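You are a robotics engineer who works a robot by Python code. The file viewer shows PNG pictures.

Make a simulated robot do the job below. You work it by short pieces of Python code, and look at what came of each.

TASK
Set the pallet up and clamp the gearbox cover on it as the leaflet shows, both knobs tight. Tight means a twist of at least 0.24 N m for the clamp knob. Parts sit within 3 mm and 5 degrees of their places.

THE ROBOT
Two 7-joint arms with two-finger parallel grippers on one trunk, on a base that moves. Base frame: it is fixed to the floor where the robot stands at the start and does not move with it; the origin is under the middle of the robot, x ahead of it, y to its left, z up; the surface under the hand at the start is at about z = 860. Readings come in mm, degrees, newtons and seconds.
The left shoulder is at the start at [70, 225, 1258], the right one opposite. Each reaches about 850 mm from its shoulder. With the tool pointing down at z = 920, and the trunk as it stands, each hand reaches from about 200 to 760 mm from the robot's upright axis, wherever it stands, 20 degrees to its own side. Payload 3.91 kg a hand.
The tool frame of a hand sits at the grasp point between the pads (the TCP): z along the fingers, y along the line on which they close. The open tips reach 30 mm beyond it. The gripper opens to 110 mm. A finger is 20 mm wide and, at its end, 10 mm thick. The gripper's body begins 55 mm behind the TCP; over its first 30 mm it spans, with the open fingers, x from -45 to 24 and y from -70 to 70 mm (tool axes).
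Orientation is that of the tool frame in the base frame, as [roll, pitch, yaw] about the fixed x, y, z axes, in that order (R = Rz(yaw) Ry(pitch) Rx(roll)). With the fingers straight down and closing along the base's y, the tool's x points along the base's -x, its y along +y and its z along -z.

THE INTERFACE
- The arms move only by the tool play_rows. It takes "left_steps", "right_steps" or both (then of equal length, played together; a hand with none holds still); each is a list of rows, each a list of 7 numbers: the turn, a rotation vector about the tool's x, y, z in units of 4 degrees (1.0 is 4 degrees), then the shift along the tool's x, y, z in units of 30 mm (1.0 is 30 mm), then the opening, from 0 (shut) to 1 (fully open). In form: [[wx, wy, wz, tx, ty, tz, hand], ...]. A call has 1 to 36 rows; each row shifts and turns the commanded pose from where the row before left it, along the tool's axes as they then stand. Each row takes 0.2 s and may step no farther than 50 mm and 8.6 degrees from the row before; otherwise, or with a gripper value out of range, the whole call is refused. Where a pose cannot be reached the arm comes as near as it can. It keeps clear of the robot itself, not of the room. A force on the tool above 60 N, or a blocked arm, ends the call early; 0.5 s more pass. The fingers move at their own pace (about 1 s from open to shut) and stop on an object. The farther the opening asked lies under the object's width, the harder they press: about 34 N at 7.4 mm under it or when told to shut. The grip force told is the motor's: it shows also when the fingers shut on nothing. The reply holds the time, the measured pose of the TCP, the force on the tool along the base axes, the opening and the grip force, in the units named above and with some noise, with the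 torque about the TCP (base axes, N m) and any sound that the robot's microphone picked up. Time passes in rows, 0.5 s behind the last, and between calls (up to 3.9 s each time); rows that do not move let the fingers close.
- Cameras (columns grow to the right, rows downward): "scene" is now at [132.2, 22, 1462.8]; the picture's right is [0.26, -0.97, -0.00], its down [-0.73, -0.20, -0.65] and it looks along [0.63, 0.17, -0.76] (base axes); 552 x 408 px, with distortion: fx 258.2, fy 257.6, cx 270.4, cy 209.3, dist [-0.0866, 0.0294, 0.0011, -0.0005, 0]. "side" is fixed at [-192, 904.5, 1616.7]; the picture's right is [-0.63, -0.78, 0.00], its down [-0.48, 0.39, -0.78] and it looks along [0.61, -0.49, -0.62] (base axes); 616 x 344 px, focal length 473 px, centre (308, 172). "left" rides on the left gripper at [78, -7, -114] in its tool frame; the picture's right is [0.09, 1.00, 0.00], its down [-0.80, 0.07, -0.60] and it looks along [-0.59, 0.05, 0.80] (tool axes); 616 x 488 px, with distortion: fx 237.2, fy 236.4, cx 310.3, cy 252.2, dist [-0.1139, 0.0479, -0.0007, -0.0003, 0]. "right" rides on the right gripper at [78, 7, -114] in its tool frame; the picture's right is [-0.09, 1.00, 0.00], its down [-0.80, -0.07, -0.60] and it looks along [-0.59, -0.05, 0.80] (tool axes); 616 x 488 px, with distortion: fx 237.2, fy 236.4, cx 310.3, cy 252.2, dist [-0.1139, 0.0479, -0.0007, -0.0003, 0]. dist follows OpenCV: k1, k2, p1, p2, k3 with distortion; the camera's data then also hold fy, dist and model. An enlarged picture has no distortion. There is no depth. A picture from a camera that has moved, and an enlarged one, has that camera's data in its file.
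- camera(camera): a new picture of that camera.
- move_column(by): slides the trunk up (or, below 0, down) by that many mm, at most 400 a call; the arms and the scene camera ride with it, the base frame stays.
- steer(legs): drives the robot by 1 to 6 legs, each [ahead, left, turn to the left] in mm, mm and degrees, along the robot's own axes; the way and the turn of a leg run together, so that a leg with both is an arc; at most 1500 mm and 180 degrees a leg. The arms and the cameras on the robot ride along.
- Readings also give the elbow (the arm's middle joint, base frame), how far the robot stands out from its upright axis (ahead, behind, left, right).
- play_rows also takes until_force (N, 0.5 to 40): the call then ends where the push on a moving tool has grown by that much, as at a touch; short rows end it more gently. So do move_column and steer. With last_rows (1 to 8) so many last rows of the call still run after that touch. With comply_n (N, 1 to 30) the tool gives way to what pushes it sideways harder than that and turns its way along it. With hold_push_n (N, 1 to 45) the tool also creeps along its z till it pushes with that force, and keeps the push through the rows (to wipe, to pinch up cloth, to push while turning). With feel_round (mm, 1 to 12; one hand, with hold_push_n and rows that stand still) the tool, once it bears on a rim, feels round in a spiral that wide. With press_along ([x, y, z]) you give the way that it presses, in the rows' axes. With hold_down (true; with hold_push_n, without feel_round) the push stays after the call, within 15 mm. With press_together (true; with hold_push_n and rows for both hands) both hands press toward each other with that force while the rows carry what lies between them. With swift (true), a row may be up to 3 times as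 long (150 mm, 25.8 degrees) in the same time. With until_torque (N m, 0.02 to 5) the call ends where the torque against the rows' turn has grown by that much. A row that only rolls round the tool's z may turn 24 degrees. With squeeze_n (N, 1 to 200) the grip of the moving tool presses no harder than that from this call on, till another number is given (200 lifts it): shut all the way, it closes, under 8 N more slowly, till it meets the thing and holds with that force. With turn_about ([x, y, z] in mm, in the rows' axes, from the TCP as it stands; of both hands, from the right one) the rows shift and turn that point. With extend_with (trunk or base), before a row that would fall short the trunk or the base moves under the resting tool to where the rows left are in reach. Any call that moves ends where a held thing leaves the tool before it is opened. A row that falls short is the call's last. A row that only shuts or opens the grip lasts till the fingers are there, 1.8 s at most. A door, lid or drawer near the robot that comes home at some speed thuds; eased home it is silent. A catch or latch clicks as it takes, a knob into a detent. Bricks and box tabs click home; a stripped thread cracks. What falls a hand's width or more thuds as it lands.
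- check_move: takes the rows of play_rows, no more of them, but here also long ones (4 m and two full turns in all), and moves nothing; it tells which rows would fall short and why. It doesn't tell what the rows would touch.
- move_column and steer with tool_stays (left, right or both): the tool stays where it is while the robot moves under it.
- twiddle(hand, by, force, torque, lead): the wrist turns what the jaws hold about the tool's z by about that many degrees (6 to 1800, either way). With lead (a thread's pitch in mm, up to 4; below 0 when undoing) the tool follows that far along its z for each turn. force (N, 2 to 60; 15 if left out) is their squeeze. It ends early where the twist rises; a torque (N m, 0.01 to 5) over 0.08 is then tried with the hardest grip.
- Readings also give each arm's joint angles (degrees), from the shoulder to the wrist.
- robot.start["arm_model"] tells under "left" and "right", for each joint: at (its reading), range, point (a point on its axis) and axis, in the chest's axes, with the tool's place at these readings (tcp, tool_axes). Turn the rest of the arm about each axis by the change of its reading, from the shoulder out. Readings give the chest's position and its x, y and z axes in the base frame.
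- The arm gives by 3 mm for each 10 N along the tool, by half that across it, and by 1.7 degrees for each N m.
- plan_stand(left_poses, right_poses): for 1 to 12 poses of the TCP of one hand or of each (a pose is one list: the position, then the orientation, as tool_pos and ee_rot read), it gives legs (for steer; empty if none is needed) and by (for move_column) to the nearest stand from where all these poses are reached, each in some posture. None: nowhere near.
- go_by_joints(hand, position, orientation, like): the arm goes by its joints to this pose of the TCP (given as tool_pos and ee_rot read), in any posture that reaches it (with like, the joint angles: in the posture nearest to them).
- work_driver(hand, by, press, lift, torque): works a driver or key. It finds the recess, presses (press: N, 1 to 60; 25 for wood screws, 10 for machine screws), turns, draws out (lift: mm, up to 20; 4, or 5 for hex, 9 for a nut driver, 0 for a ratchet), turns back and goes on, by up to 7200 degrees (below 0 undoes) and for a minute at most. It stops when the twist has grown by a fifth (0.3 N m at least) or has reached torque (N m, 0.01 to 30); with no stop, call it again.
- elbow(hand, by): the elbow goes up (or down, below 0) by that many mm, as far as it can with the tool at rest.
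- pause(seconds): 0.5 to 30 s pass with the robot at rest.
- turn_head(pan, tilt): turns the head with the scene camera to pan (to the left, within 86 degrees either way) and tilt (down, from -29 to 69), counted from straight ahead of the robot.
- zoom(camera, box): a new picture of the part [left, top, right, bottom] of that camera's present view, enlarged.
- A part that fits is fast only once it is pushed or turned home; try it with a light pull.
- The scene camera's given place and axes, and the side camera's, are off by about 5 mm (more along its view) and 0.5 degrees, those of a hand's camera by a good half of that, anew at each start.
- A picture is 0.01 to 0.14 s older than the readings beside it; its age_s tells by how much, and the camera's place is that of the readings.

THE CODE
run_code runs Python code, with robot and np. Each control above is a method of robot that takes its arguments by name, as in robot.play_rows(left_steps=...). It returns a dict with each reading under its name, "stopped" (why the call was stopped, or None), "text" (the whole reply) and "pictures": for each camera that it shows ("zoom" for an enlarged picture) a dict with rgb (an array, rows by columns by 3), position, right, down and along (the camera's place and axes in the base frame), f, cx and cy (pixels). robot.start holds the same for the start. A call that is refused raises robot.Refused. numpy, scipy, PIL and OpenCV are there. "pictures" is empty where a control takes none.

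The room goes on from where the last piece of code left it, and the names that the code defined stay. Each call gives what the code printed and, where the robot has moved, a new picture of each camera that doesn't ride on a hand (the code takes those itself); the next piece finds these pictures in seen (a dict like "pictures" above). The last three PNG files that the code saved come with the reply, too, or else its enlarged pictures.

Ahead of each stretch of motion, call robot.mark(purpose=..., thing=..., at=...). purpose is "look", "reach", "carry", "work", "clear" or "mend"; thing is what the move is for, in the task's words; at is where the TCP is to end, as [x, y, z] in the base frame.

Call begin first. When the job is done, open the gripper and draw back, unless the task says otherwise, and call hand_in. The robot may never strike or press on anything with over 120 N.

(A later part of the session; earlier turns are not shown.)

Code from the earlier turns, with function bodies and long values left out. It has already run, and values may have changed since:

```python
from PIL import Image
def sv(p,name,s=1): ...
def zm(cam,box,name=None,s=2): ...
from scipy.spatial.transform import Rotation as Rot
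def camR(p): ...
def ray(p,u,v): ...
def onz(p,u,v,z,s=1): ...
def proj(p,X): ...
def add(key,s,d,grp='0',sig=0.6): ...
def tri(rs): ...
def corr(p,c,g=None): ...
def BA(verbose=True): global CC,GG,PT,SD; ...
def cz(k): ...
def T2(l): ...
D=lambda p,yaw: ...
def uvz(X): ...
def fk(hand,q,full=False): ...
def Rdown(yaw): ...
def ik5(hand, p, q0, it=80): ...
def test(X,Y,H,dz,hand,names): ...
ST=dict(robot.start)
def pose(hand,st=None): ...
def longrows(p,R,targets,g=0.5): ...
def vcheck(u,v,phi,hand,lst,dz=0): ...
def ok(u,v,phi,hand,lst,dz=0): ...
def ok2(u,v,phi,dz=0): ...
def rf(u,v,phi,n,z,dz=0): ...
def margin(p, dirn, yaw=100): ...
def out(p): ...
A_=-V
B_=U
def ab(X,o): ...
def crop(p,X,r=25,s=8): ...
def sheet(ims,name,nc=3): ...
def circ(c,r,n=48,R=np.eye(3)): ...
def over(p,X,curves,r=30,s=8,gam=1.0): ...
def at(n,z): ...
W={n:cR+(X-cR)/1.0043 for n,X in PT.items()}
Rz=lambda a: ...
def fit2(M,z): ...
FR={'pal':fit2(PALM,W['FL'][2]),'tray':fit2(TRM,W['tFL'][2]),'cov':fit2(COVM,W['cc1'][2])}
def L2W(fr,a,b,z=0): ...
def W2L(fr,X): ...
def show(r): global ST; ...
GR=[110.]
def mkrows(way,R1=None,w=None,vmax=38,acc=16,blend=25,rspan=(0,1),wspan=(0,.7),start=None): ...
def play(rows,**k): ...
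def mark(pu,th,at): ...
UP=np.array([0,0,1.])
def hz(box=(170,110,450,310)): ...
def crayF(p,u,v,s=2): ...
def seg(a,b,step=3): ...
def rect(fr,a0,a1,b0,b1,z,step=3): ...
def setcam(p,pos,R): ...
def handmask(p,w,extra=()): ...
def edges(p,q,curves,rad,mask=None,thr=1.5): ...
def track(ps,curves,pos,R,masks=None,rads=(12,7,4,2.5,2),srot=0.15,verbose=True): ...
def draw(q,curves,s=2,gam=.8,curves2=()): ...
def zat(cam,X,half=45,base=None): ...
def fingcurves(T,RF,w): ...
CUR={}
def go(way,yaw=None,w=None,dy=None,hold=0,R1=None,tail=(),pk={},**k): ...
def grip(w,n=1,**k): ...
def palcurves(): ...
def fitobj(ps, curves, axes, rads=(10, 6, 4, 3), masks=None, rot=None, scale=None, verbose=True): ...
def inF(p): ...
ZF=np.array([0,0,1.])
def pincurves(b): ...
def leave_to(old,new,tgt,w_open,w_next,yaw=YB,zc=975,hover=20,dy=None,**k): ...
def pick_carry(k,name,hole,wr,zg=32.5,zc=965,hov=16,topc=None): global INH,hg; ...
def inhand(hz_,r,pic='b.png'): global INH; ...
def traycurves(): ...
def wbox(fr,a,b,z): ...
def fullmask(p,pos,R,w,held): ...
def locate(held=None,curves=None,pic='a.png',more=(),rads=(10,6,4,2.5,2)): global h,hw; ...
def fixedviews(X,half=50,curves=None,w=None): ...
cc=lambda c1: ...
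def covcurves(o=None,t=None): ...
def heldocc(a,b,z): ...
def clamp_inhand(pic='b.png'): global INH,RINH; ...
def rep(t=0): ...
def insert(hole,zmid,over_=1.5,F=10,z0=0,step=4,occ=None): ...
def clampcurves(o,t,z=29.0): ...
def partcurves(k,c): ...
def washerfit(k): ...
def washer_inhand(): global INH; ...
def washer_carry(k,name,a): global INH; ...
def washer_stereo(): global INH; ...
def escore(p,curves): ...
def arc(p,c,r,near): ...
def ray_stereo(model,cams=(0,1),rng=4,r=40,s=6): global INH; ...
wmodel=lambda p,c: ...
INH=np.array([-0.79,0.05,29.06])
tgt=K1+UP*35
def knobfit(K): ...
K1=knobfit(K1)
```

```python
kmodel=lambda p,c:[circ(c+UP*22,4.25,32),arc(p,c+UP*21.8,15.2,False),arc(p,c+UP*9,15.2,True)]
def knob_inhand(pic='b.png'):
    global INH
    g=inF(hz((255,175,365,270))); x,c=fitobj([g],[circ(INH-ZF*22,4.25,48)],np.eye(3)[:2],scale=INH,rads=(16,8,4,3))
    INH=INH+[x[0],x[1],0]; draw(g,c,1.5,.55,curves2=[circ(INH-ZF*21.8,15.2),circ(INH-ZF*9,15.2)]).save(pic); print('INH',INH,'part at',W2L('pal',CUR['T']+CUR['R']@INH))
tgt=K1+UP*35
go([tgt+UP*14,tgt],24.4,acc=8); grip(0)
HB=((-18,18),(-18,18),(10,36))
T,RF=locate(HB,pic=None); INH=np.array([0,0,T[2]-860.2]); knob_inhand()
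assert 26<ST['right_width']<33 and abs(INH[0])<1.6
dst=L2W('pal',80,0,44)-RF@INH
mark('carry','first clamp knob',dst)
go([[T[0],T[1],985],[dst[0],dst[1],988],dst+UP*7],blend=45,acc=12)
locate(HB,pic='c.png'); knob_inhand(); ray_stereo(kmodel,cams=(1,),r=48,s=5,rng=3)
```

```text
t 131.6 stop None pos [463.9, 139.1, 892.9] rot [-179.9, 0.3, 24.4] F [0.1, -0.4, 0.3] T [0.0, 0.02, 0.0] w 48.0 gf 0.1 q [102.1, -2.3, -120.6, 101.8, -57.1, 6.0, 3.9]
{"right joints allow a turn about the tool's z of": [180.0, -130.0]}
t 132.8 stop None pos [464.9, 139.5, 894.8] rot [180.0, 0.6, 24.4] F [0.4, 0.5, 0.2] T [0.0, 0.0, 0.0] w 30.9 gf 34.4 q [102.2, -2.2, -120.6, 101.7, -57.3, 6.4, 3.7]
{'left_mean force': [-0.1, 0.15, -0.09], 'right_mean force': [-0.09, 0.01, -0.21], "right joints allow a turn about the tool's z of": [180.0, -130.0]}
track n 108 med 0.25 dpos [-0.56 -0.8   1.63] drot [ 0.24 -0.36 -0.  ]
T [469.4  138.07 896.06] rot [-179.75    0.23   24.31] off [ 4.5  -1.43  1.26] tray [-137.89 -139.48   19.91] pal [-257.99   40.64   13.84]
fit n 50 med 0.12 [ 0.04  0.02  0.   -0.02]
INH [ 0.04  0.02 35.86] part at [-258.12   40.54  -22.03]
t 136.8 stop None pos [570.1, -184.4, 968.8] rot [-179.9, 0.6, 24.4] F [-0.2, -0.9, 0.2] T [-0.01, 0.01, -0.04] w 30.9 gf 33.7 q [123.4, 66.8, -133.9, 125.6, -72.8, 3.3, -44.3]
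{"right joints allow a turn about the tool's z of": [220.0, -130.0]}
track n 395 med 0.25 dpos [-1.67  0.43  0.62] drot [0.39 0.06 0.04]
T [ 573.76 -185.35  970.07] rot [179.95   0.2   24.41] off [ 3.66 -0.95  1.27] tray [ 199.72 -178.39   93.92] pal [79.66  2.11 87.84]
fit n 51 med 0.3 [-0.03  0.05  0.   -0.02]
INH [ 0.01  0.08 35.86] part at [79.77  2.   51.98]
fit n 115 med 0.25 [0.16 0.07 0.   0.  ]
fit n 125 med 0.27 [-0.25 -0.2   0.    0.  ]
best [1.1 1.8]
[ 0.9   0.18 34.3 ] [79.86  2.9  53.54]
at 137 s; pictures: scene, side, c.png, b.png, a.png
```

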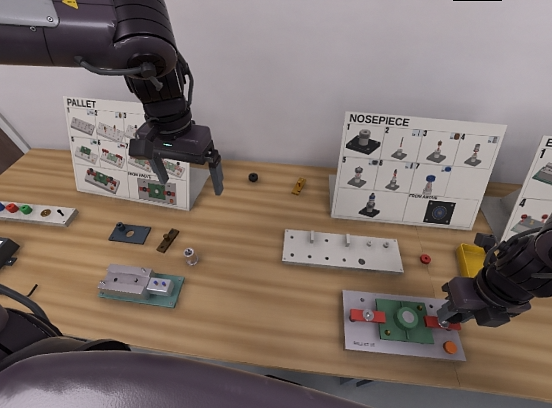

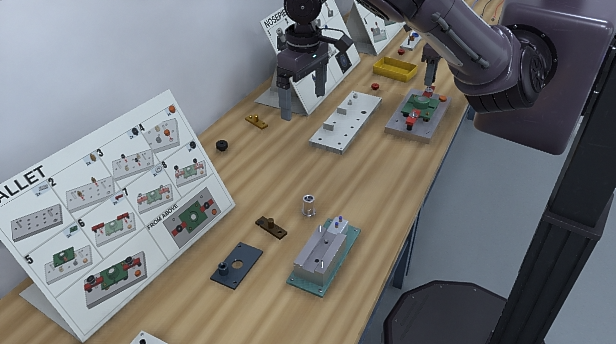

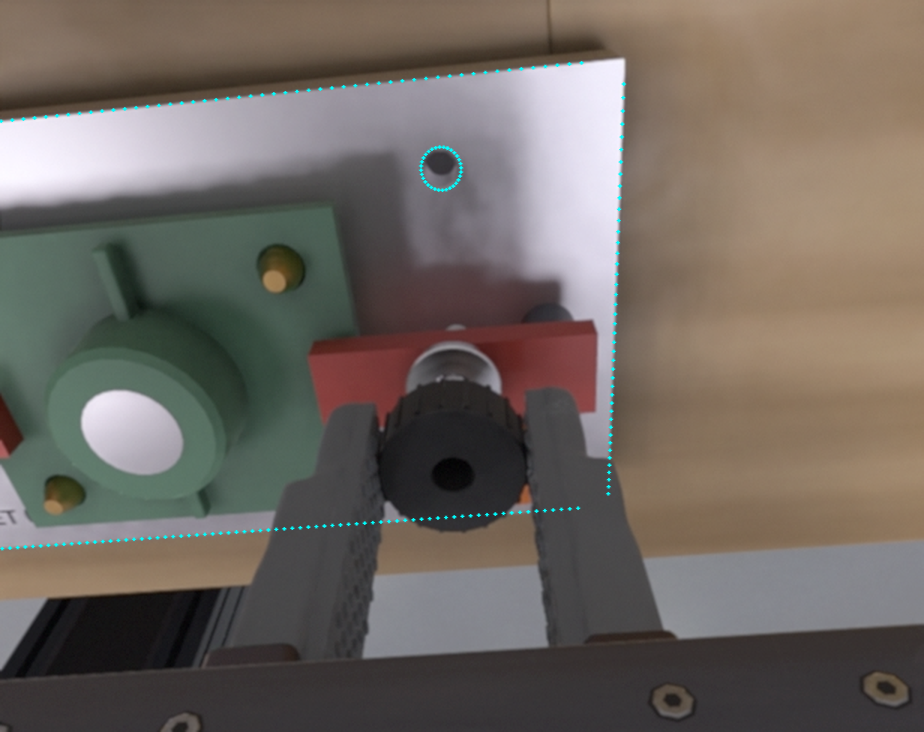

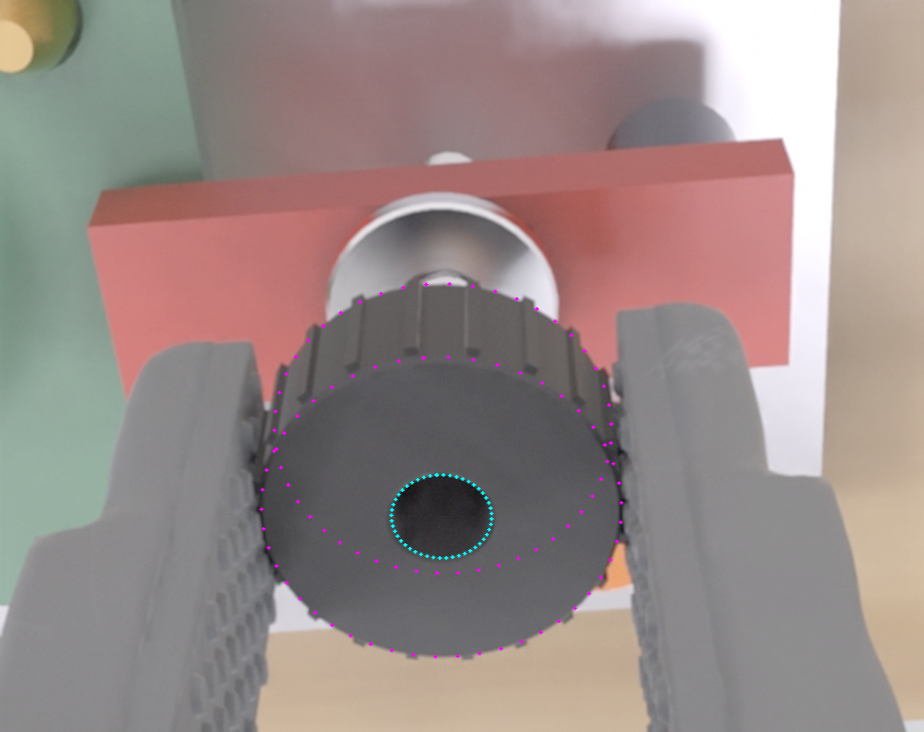

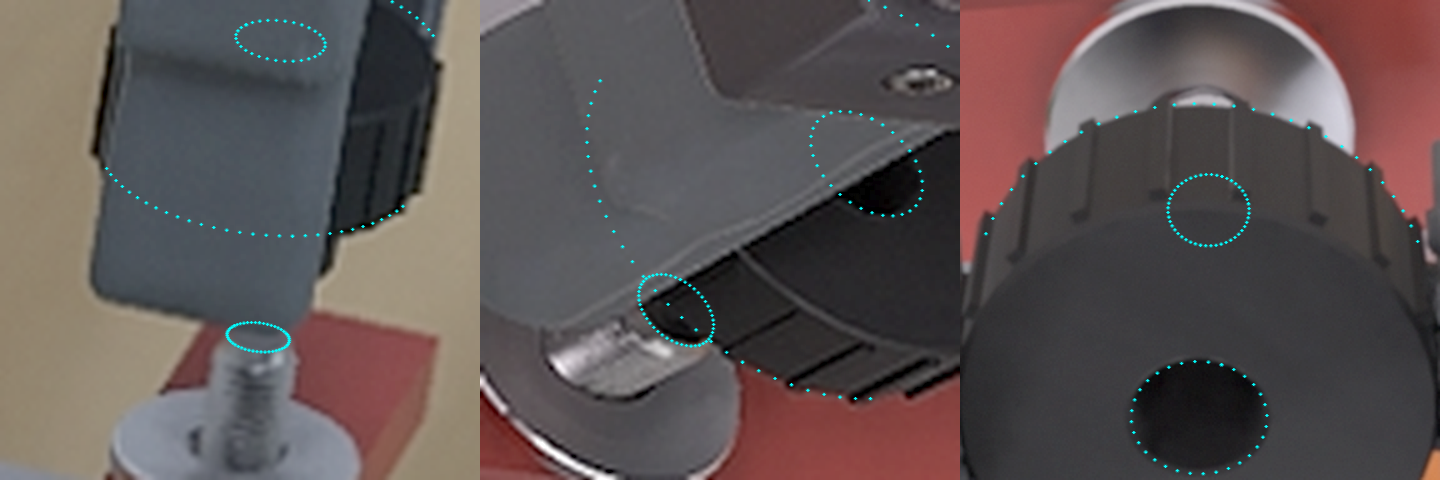

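```python
INH=np.array([0.7,0.16,34.65])
e=insert((80,0),4,over_=7,F=4,z0=44,step=2.5); sv(zat('side',L2W('pal',80,0,40),50),'c.png',2)
```

```text
t 139.1 stop stopped in row 8 (right hand): the force on the tool changed by as much as was asked; the commanded pose now lies on the row's line, as far along as the tool got pos [566.2, -186.3, 952.9] rot [-179.9, 0.7, 24.4] F [-0.5, 0.4, -0.7] T [-0.01, 0.1, 0.0] w 30.9 gf 33.8 q [118.4, 67.9, -131.2, 125.1, -72.4, 0.7, -45.2]
{"right joints allow a turn about the tool's z of": [220.0, -120.0], 'stopped in row 8 (right hand)': "the force on the tool changed by as much as was asked; the commanded pose now lies on the row's line, as far along as the tool got"}
track n 371 med 0.24 dpos [0.04 0.4  1.52] drot [ 0.4  -0.09  0.17]
T [ 570.81 -186.56  954.95] rot [-179.97    0.21   24.39] off [ 4.61 -0.26  2.05] tray [ 199.6  -181.58   78.8 ] pal [79.55 -1.07 72.72]
part at [79.69 -0.5  38.07]
at 139 s; pictures: scene, side, a.png, c.png
```

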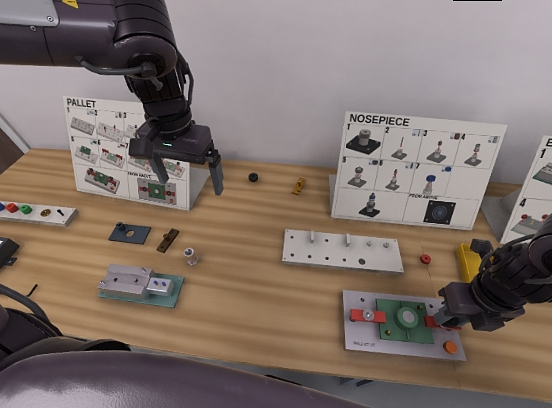

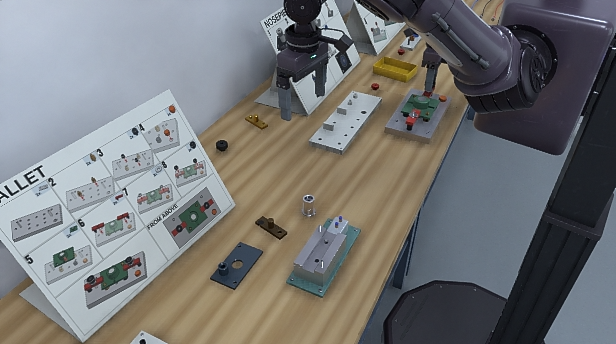

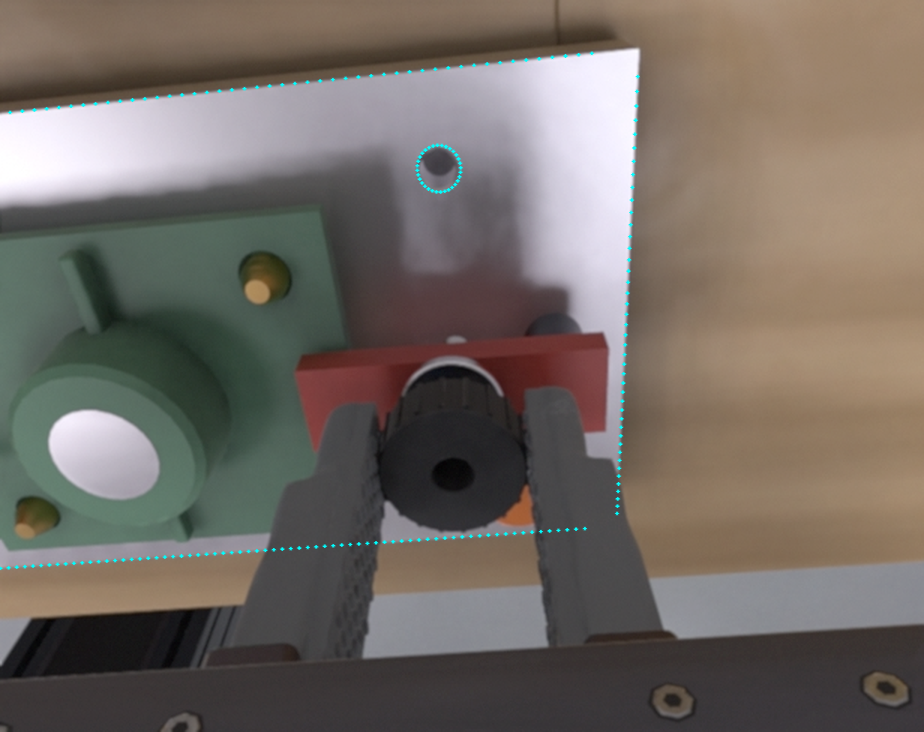

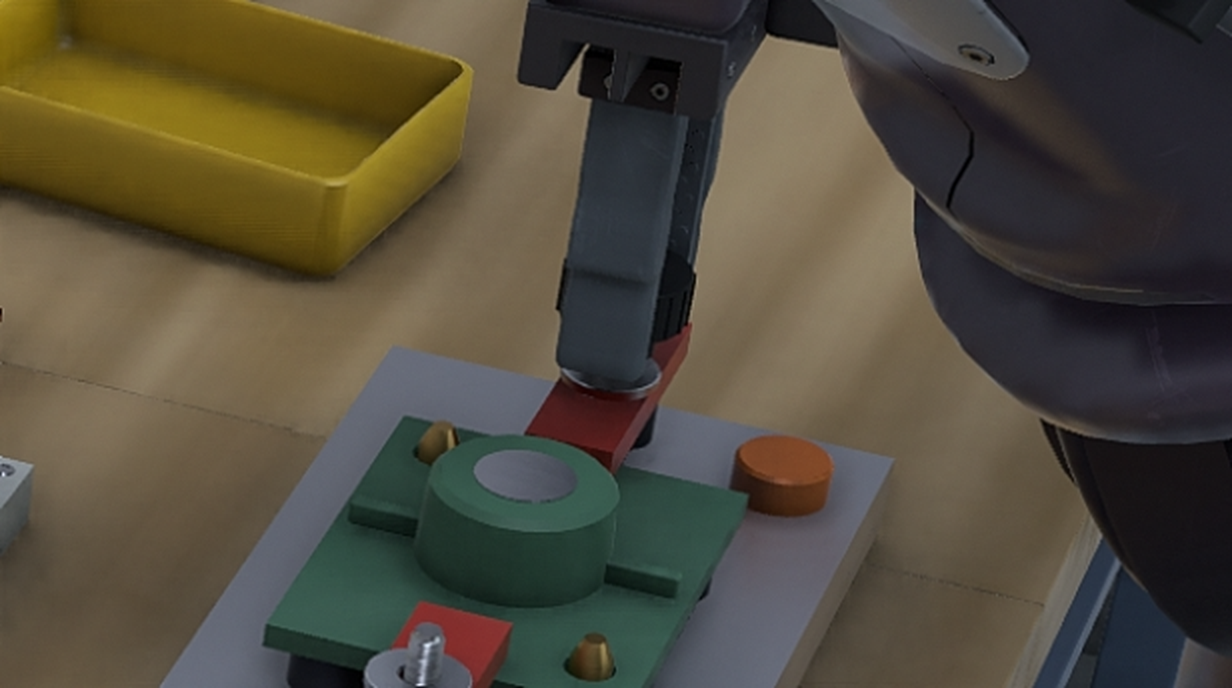

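```python
mark('work','first clamp knob',CUR['T']-UP*6)
rows=[[0,0,0,0,0,0,0]]*2+[[0,0,a/4,0,0,0,0] for a in [8,14]+[18]*8+[14,8]]
print(robot.check_move(right_steps=rows)['text'])
r=play(rows,hold_push_n=5,turn_about=[0.6,0.1,0]); print(r['text'][-400:])
T,RF=locate(HB); knob_inhand(); sv(zat('side',L2W('pal',80,0,40),50),'c.png',2)
```

```text
every row is in reach
t 142.4 stop None pos [569.1, -185.9, 952.7] rot [179.8, -0.3, -163.3] F [-4.1, 0.1, 3.8] T [-0.03, -0.08, 0.02] w 30.9 gf 33.6 q [101.7, 71.3, -111.9, 124.0, -78.9, -2.7, 140.8]
{"right joints allow a turn about the tool's z of": [30.0, -310.0]}
8.9, -2.7, 140.8]
right_elbow: [445.3, -440.3, 1275.0]
right joints allow a turn about the tool's z of: [30.0, -310.0]
trunk travel left (down, up): [-753.0, 187.0]
robot x, y, heading: [134.5, -6.1, 16.1]
stands out: [485.0, 265.0, 507.0, 576.0]
chest position: [137.6, -4.4, 1258.9]
chest axes: [[0.9617, 0.2741, -0.0023], [-0.2741, 0.9617, 0.0], [0.0022, 0.0006, 1.0]]
head pan, tilt: [15.2, 49.4]
track n 256 med 0.14 dpos [-0.78  0.04 -1.55] drot [ 0.05 -0.03  0.17]
T [ 572.97 -186.34  953.21] rot [ 179.85   -0.3  -163.39] off [ 3.87 -0.44  0.51] tray [ 200.3  -179.52   77.06] pal [80.24  0.98 70.98]
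fit n 53 med 0.2 [ 0.16 -0.04  0.   -0.04]
INH [ 0.86  0.12 34.65] part at [79.89 -0.03 36.34]
at 142 s; pictures: scene, side, a.png, b.png, c.png
```

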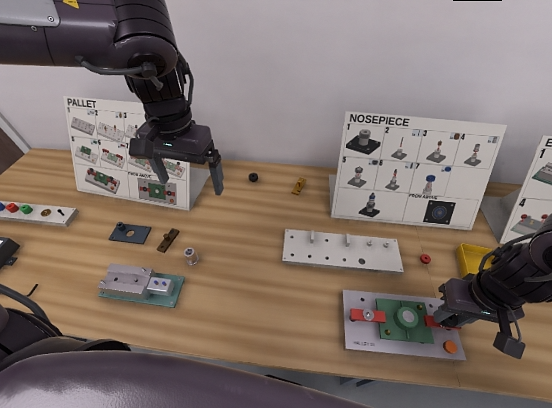

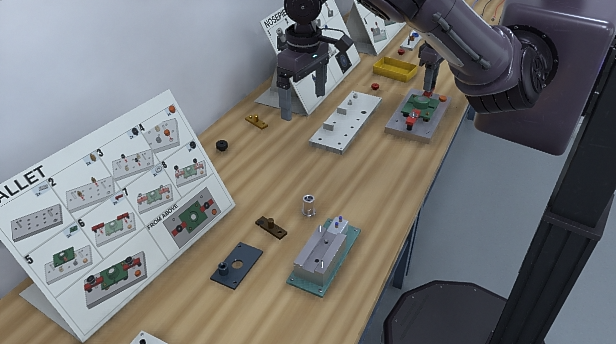

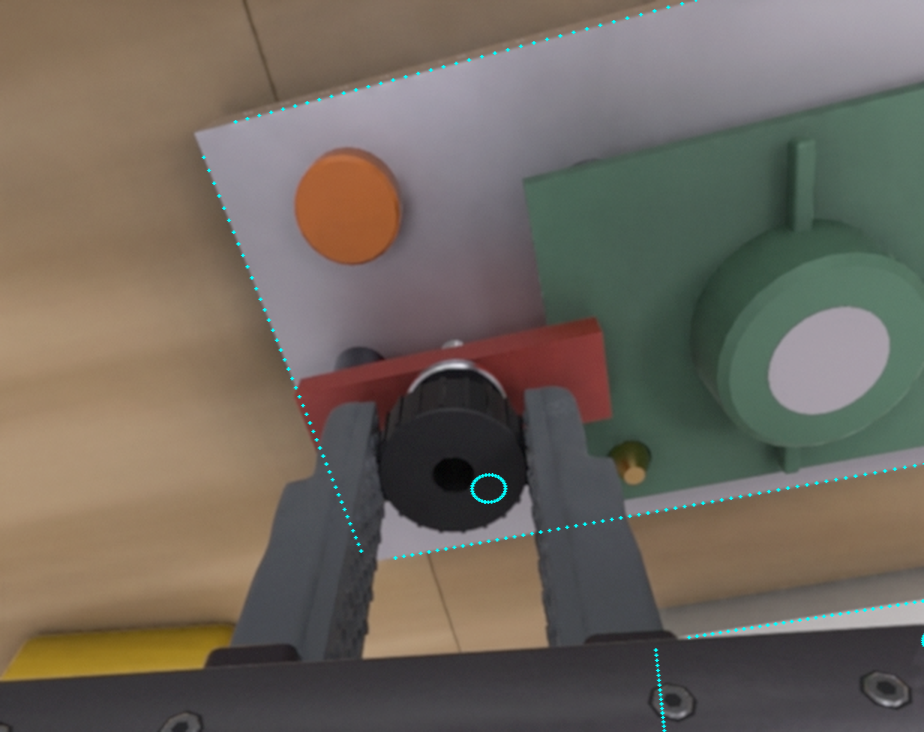

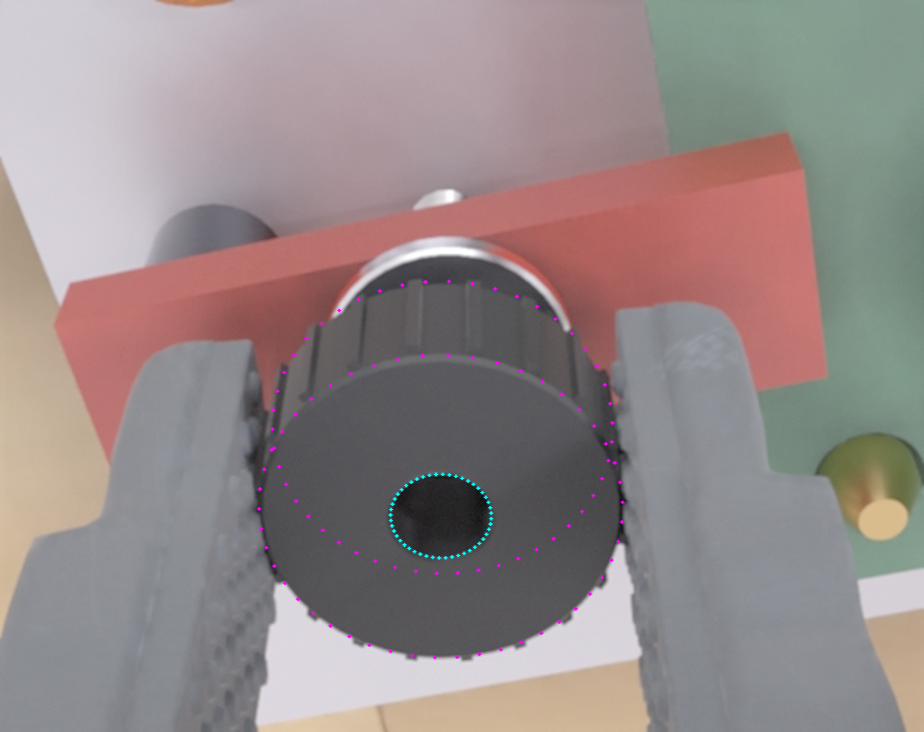

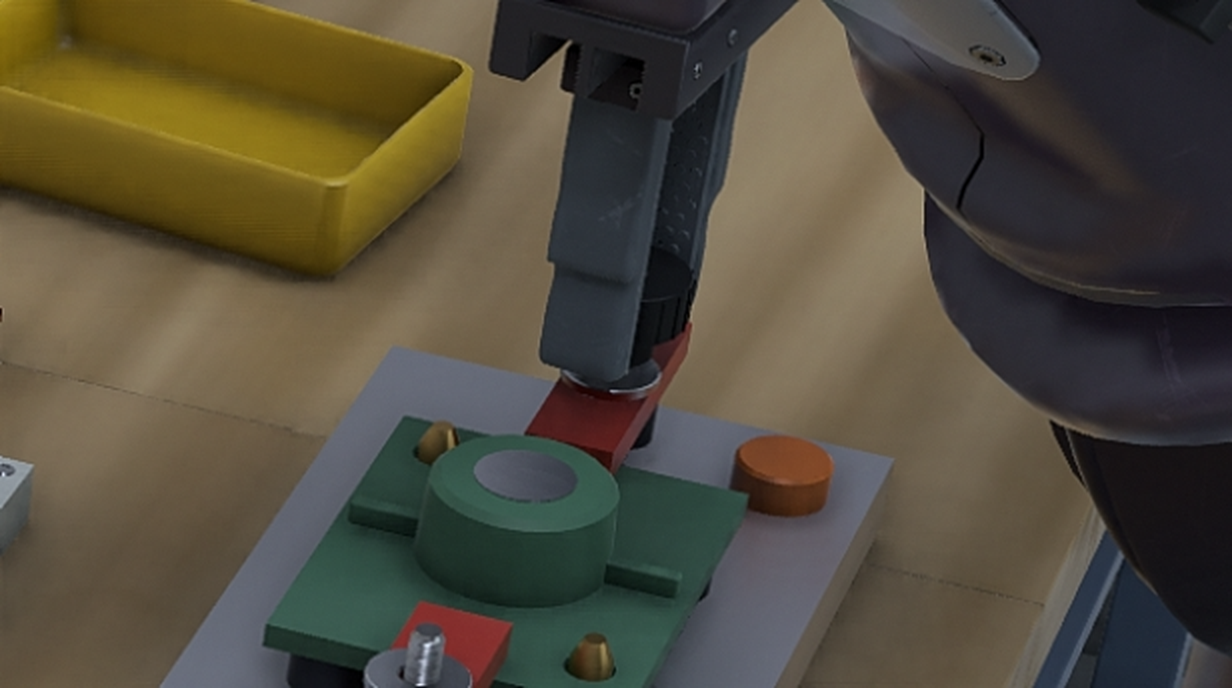

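```python
r=robot.twiddle(hand='right',by=1800,force=15,torque=0.34,lead=1.25); show(r); print(r['text'][-600:]); GR[0]=r['right_width']
T,RF=locate(HB); sv(zat('side',L2W('pal',80,0,40),50),'c.png',2)
```

```text
t 188.2 stop the arm has no room for the strokes pos [568.4, -186.0, 951.2] rot [178.9, -0.5, 162.5] F [-0.4, 4.0, 0.8] T [-0.07, 0.01, 0.0] w 31.2 gf 12.7 q [81.7, 74.0, -89.4, 123.8, -83.9, -5.7, 172.9]
{'fingers rolled': 509.0, 'strokes': 10}
178.9, -0.5, 162.5]
right_ft_force: [-0.4, 4.0, 0.8]
right_ft_torque: [-0.07, 0.01, 0.0]
right_width: 31.2
right_finger_force: 12.7
right_joint angles: [81.7, 74.0, -89.4, 123.8, -83.9, -5.7, 172.9]
right_elbow: [441.2, -449.8, 1240.7]
trunk travel left (down, up): [-753.0, 187.0]
robot x, y, heading: [134.5, -6.1, 16.1]
stands out: [486.0, 265.0, 507.0, 575.0]
chest position: [138.3, -5.0, 1258.5]
chest axes: [[0.9617, 0.2741, -0.0036], [-0.2741, 0.9617, -0.0002], [0.0034, 0.0012, 1.0]]
head pan, tilt: [15.2, 49.4]
fingers rolled: 509.0
strokes: 10
stopped: the arm has no room for the strokes
track n 342 med 0.23 dpos [-0.29 -1.54 -0.38] drot [-0.14  0.25  0.26]
T [ 572.73 -187.66  951.76] rot [178.6   -0.18 162.46] off [ 4.33 -1.66  0.56] tray [ 201.4  -180.28   75.61] pal [81.35  0.23 69.54]
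at 188 s; pictures: scene, side, a.png, c.png
```

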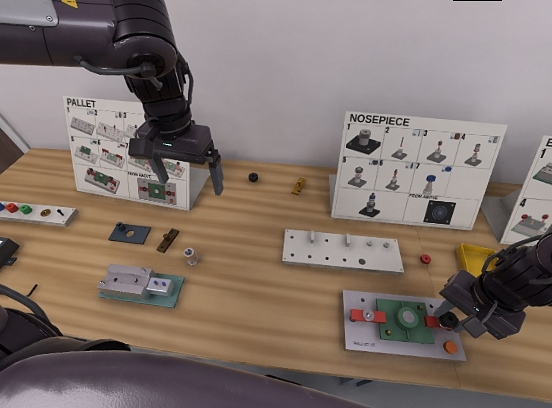

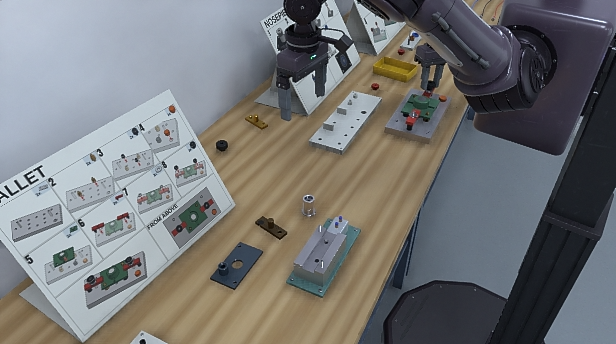

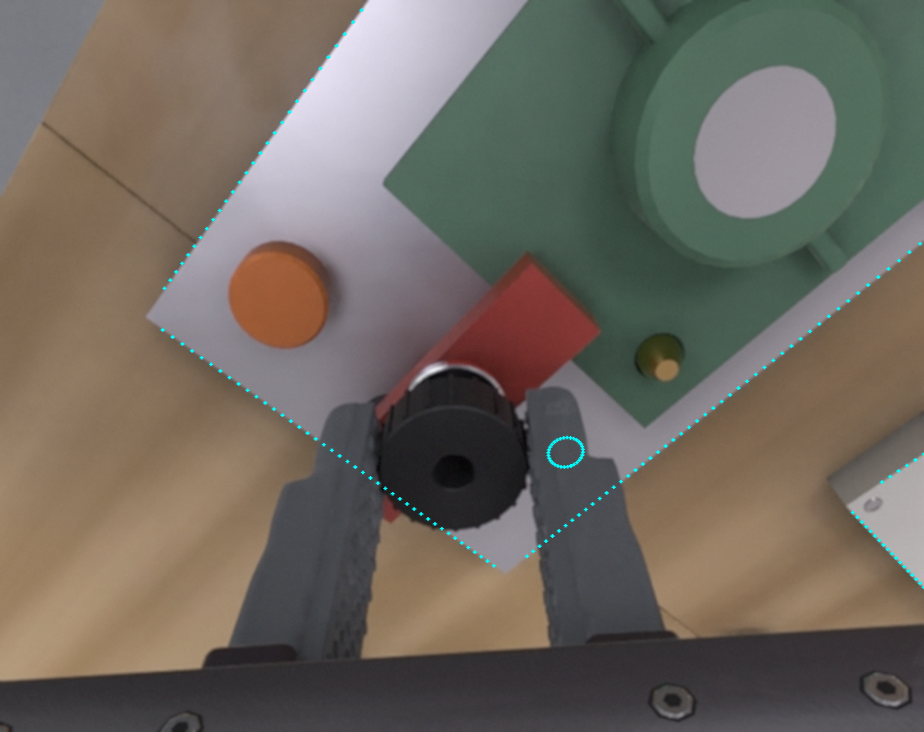

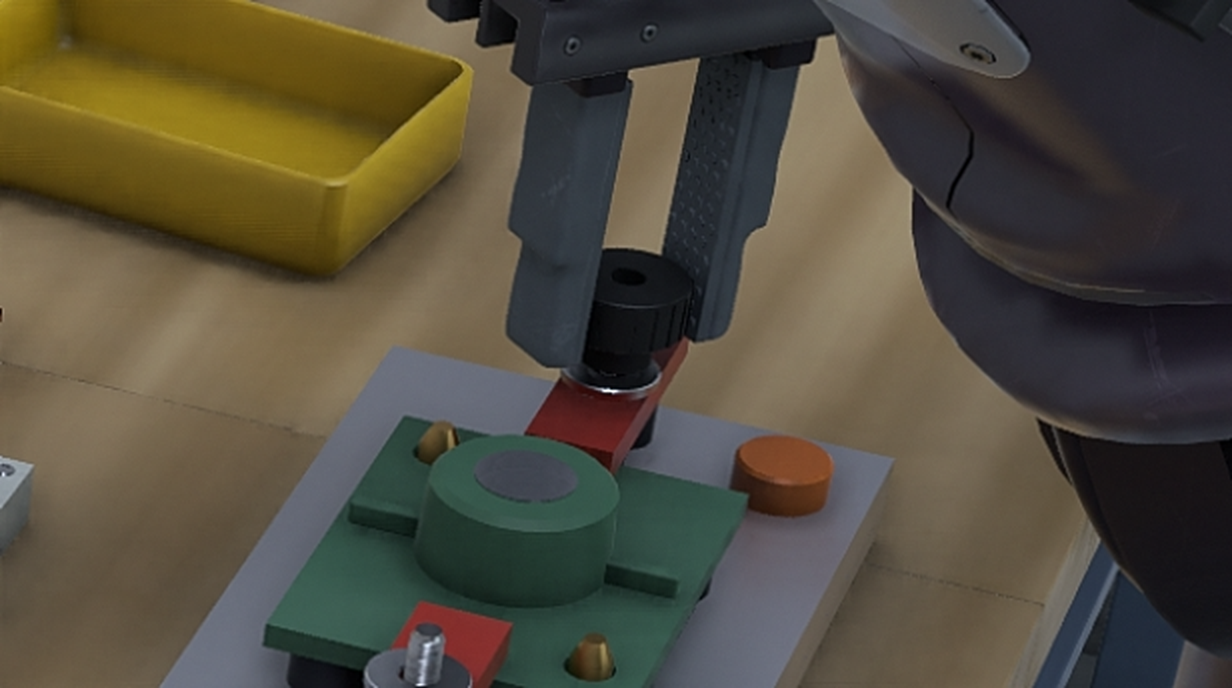

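```python
def knobz(a,pic='b.png'):
    c0=L2W('pal',a,0,45); P=fixedviews(c0)+[setcam(hz((255,175,365,270)),*CUR['cam'])]
    zs=np.arange(29,41,.1); sc=np.array([[escore(p,kmodel(p,L2W('pal',a,0,z))) for z in zs] for p in P]); zb=zs[sc.sum(0).argmax()]; print('knob z',zs[sc.argmax(1)],zb)
    c=L2W('pal',a,0,zb); wsh=lambda p:[arc(p,L2W('pal',a,0,32),11.7,True),arc(p,c,8.5,True)]
    if pic: sheet([over(p,c0,kmodel(p,c)+wsh(p),48,5,.6) for p in P[:2]]+[over(P[2],c0,kmodel(P[2],c),160,1,.6)],pic,3)
    return zb
def roll(deg,g,lead=0,vmax=23.5,ramp=(8,16)):
    s=np.sign(deg); d=abs(deg)-2*sum(ramp); n=int(np.ceil(d/vmax)); A=list(ramp)+[d/n]*n+list(ramp[::-1])
    return [[0,0,float(s*a/4),0,0,0,g/110] for a in A]
z=knobz(80)
grip(43); play(roll(-280,43))
T,RF=locate(HB); z=knobz(80)
```

```text
fit n 117 med 0.26 [ 0.13 -0.13  0.    0.  ]
fit n 119 med 0.46 [-0.17 -0.34  0.    0.  ]
knob z [34.6 34.6 34.4] 34.50000000000008
t 189.8 stop None pos [569.1, -187.2, 951.7] rot [178.9, -0.5, 162.5] F [0.6, 0.8, 0.3] T [-0.01, -0.01, 0.0] w 43.1 gf 0.1 q [81.7, 73.9, -89.3, 123.7, -84.1, -5.5, 172.8]
{'left_mean force': [0.14, -0.21, 0.07], 'right_mean force': [0.01, 0.77, -0.34], "right joints allow a turn about the tool's z of": [0.0, -340.0]}
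t 193.0 stop None pos [568.6, -187.3, 951.8] rot [-179.8, -1.1, 82.1] F [0.4, 0.1, -0.2] T [0.04, 0.01, -0.01] w 43.1 gf 0.1 q [95.9, 73.4, -105.2, 124.4, -80.0, -3.7, -105.8]
{"right joints allow a turn about the tool's z of": [270.0, -60.0]}
track n 245 med 0.04 dpos [-0.83  0.82  0.26] drot [-0.01  0.19  0.13]
T [ 572.13 -188.06  952.57] rot [-179.94   -1.13   81.92] off [ 3.53 -0.76  0.77] tray [ 201.52 -181.     76.42] pal [81.46 -0.49 70.34]
fit n 118 med 0.27 [ 0.14 -0.13  0.    0.  ]
fit n 127 med 0.5 [-0.19 -0.42  0.    0.  ]
knob z [34.6 34.4 34.7] 34.60000000000008
at 193 s; pictures: scene, side, a.png, b.png
```

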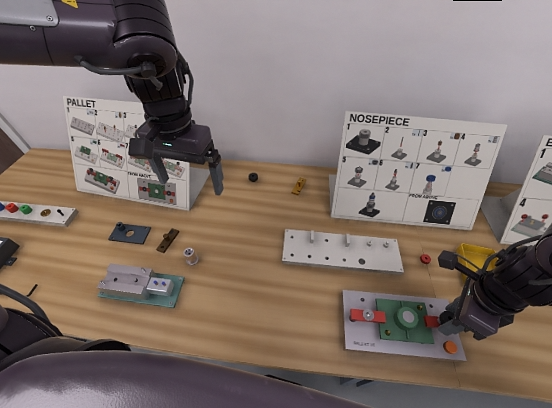

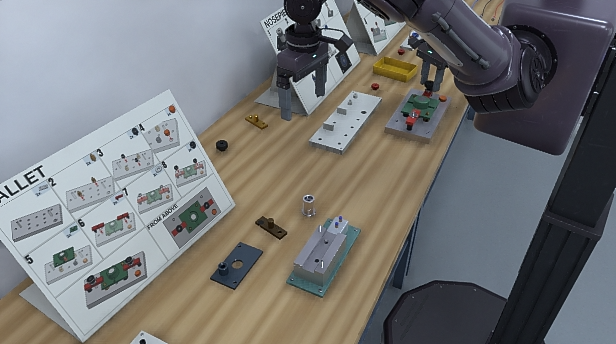

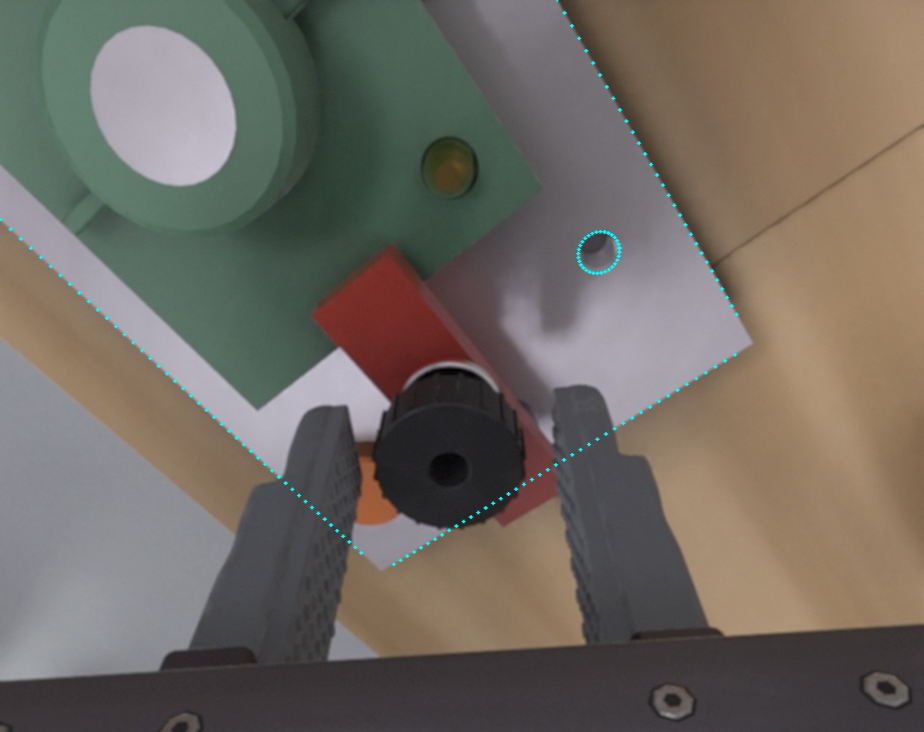

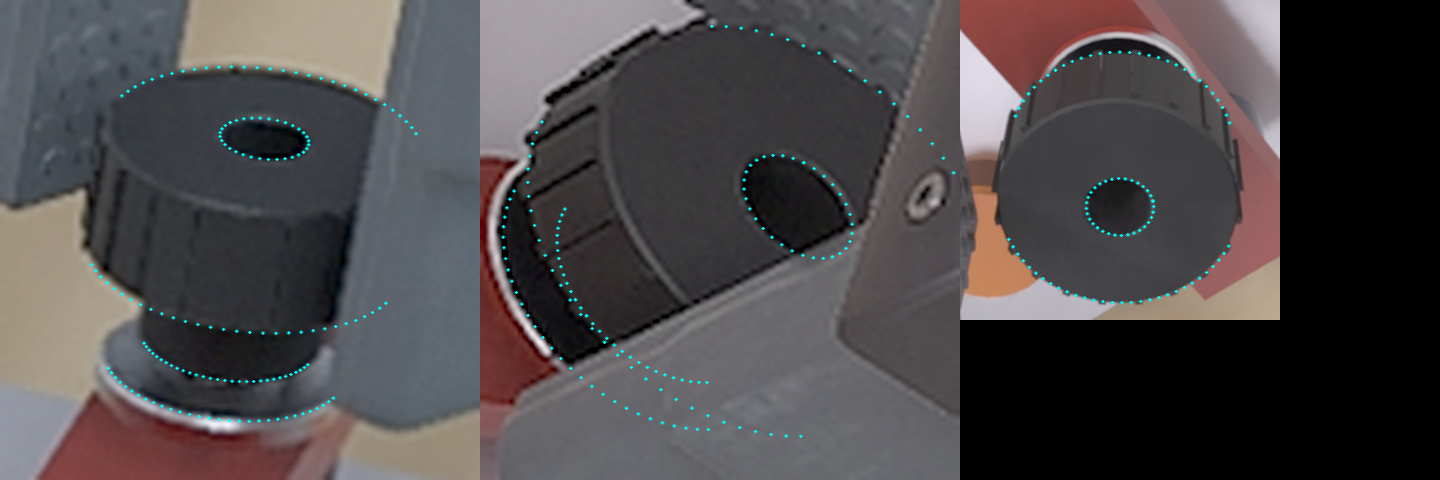

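```python
def regrip(a,zk,sq=12):
    T,RF=CUR['T'],CUR['R']; yaw=np.degrees(np.arctan2(RF[1,0],RF[0,0])); Rm=pose('right')[1]
    w=(Rot.from_matrix(RF.T@Rdown(yaw)).as_rotvec(degrees=True)+Rot.from_matrix(Rm.T@Rdown(yaw)).as_rotvec(degrees=True))/2; w[2]=0
    t=RF.T@(L2W('pal',a,0,zk+34.5)-T); print('corr',w,t)
    play([[*map(float,w/4),*map(float,t/30),36/110],[0,0,0,0,0,0,0]],squeeze_n=sq)
regrip(80,34.55)
r=play(roll(250,0,vmax=20),until_torque=0.15)
T,RF=locate(HB,pic=None); z=knobz(80)
assert r['stopped'] is None
grip(42); play(roll(-290,42))
T,RF=locate(HB,pic=None); regrip(80,z)
r=play(roll(290,0,vmax=20),until_torque=0.15)
T,RF=locate(HB); z=knobz(80)
```

```text
corr [-0.13 -1.11  0.  ] [ 1.47 -0.37  1.32]
t 194.5 stop None pos [568.2, -186.7, 950.5] rot [-179.7, 0.2, 82.2] F [-2.2, -1.5, -0.2] T [-0.03, -0.08, 0.01] w 31.3 gf 10.0 q [95.7, 71.9, -105.4, 123.9, -80.9, -3.9, -104.9]
{"right joints allow a turn about the tool's z of": [270.0, -60.0]}
t 197.9 stop None pos [568.6, -186.0, 950.5] rot [-180.0, -0.1, -168.0] F [-1.5, 1.2, 0.4] T [0.06, -0.03, 0.0] w 31.3 gf 9.4 q [95.3, 72.0, -105.1, 123.9, -80.6, -4.3, 145.2]
{"right joints allow a turn about the tool's z of": [20.0, -320.0]}
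track n 262 med 0.21 dpos [ 0.51  0.25 -1.57] drot [-0.09 -0.09  0.16]
T [ 572.84 -186.57  949.85] rot [ 179.98    0.   -168.1 ] off [ 4.24 -0.57 -0.65] tray [ 200.45 -179.73   73.7 ] pal [80.4   0.77 67.62]
fit n 120 med 0.27 [ 0.13 -0.13  0.    0.  ]
fit n 106 med 0.25 [-0.26 -0.35  0.    0.  ]
knob z [34.  33.7 33.5] 33.500000000000064
t 198.7 stop None pos [569.5, -187.8, 950.1] rot [-180.0, -0.1, -168.1] F [0.0, -0.2, -0.3] T [-0.01, -0.05, -0.03] w 42.1 gf 0.0 q [95.3, 72.1, -105.1, 123.9, -80.7, -4.2, 145.1]
{'left_mean force': [0.14, -0.04, 0.14], 'right_mean force': [-0.58, 0.82, -0.81], "right joints allow a turn about the tool's z of": [20.0, -320.0]}
t 202.2 stop None pos [567.2, -185.7, 950.2] rot [-179.9, 0.1, 121.9] F [0.3, 0.1, -0.2] T [-0.02, 0.02, -0.02] w 42.1 gf 0.1 q [107.2, 70.5, -118.3, 124.7, -77.0, -2.2, -143.6]
{"right joints allow a turn about the tool's z of": [310.0, -30.0]}
track n 274 med 0.24 dpos [-0.23  0.02  1.13] drot [-0.01  0.17  0.25]
T [ 571.52 -186.08  950.67] rot [179.91   0.11 121.89] off [ 4.32 -0.38  0.47] tray [ 199.46 -180.73   74.52] pal [79.41 -0.23 68.44]
corr [-0.01  0.11  0.  ] [-0.62  0.15  0.44]
t 203.7 stop None pos [568.1, -184.9, 949.7] rot [-179.6, -0.2, 122.1] F [-3.0, 0.2, 0.2] T [0.01, -0.06, -0.05] w 31.5 gf 9.5 q [107.0, 70.6, -118.3, 124.3, -76.8, -2.0, -144.0]
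{"right joints allow a turn about the tool's z of": [310.0, -30.0]}
t 207.5 stop None pos [569.6, -183.8, 950.2] rot [179.8, -0.5, -168.2] F [-2.3, 1.3, 0.3] T [-0.04, 0.01, 0.03] w 31.4 gf 9.8 q [97.3, 71.9, -107.1, 124.0, -80.3, -3.4, 145.4]
{"right joints allow a turn about the tool's z of": [20.0, -320.0]}
track n 260 med 0.03 dpos [-1.76 -2.33 -1.89] drot [-0.11 -0.06  0.06]
T [ 572.45 -186.62  948.99] rot [ 179.8    -0.35 -168.31] off [ 2.85 -2.82 -1.21] tray [ 200.34 -180.11   72.84] pal [80.28  0.4  66.77]
fit n 120 med 0.27 [ 0.12 -0.11  0.    0.  ]
fit n 105 med 0.23 [-0.31 -0.39  0.    0.  ]
knob z [32.7 32.8 32.6] 32.60000000000005
at 207 s; pictures: scene, side, a.png, b.png
```

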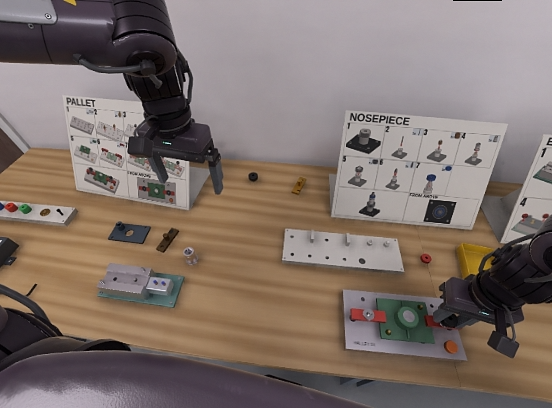

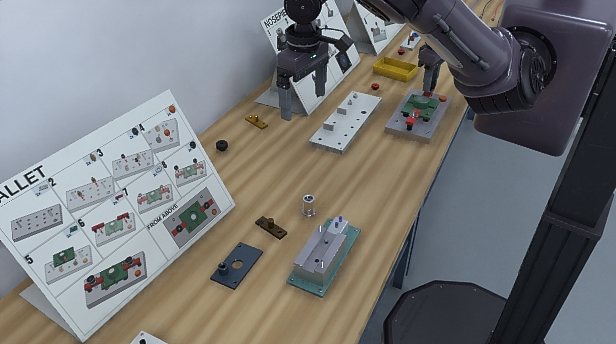

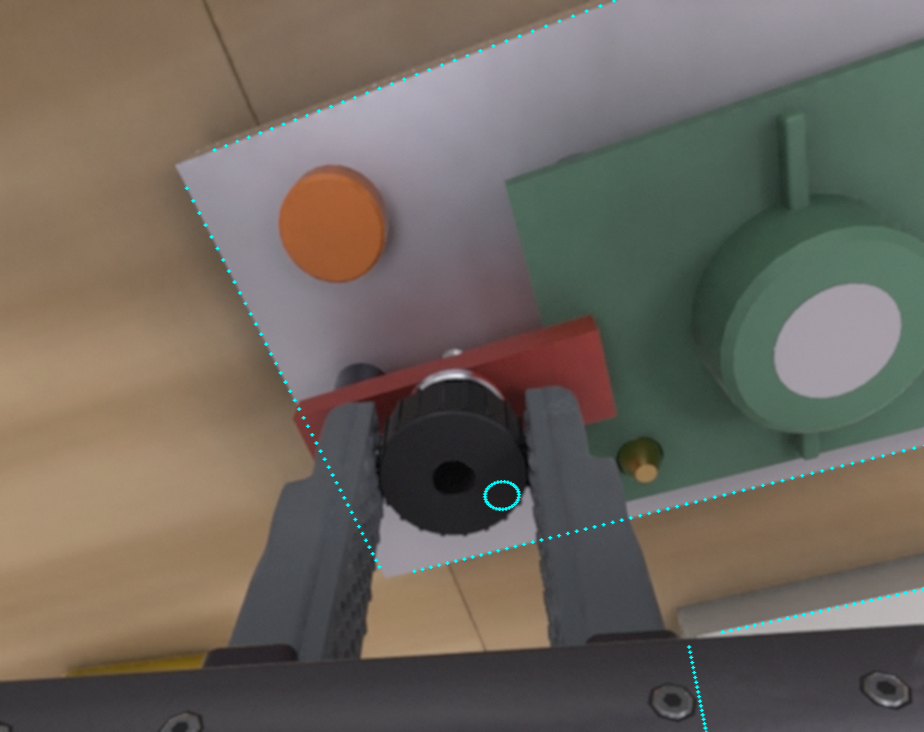

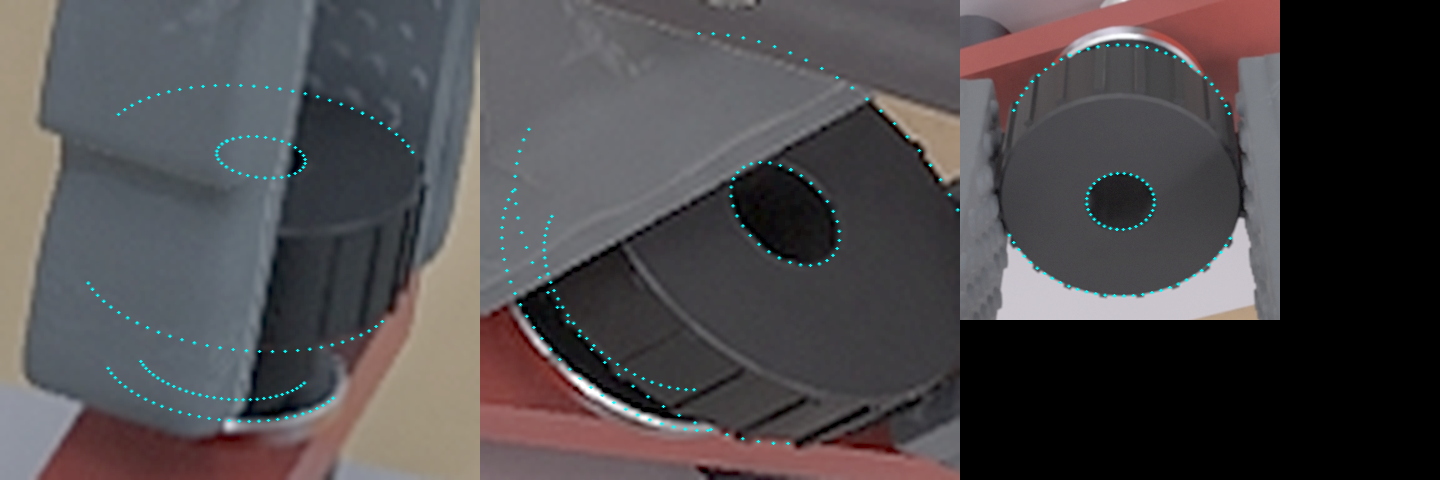

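```python
grip(42); play(roll(-290,42))
T,RF=locate(HB,pic=None); regrip(80,z,sq=25)
r=play([[0,0,2.5,0,0,0,0]]*29,until_torque=0.2)
T,RF=locate(HB); z=knobz(80)
```

```text
t 208.1 stop None pos [569.1, -184.8, 950.8] rot [179.6, -0.5, -168.3] F [0.3, -0.6, 0.5] T [0.0, -0.02, 0.01] w 42.2 gf 0.0 q [97.4, 71.8, -106.9, 123.8, -80.4, -3.2, 145.6]
{'left_mean force': [0.08, -0.12, 0.25], 'right_mean force': [-1.25, 0.51, -1.73], "right joints allow a turn about the tool's z of": [20.0, -320.0]}
t 211.6 stop None pos [568.8, -185.3, 950.8] rot [-179.9, -0.2, 122.1] F [-0.6, 0.5, 0.1] T [0.01, 0.0, 0.01] w 42.2 gf 0.1 q [106.6, 70.7, -118.1, 124.4, -76.6, -2.3, -144.2]
{"right joints allow a turn about the tool's z of": [310.0, -30.0]}
track n 274 med 0.24 dpos [0.06 1.32 0.63] drot [-0.05  0.12  0.33]
T [ 572.2  -186.54  950.21] rot [179.75  -0.17 122.01] off [ 3.4  -1.24 -0.59] tray [ 200.16 -180.31   74.06] pal [80.1   0.2  67.98]
corr [ 0.08 -0.18  0.  ] [ 0.13 -0.19  0.88]
t 212.6 stop None pos [568.2, -186.4, 948.5] rot [-179.8, 0.1, 122.0] F [0.6, -0.4, -0.5] T [-0.01, 0.0, 0.0] w 30.2 gf 21.8 q [106.5, 70.6, -118.1, 124.4, -76.8, -2.6, -144.0]
{"right joints allow a turn about the tool's z of": [310.0, -30.0]}
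t 217.8 stop stopped in row 23 (right hand): the torque grew by the amount asked; the commanded pose is now the measured one pos [567.2, -183.7, 948.2] rot [179.9, 0.1, -98.0] F [0.1, 2.5, 0.9] T [-0.07, 0.1, -0.1] w 30.1 gf 21.9 q [98.3, 71.6, -108.9, 124.0, -79.3, -3.9, 75.6]
{"right joints allow a turn about the tool's z of": [90.0, -250.0], 'stopped in row 23 (right hand)': 'the torque grew by the amount asked; the commanded pose is now the measured one'}
track n 224 med 0.01 dpos [ 1.24 -0.13  0.91] drot [ 0.01 -0.09  0.09]
T [ 572.2  -185.24  948.46] rot [179.91   0.06 -98.25] off [ 5.   -1.54  0.26] tray [ 198.97 -179.77   72.31] pal [78.92  0.74 66.24]
fit n 116 med 0.26 [ 0.14 -0.15  0.    0.  ]
fit n 124 med 0.43 [-0.16 -0.38  0.    0.  ]
knob z [32.  31.9 31.9] 32.00000000000004
at 218 s; pictures: scene, side, a.png, b.png
```

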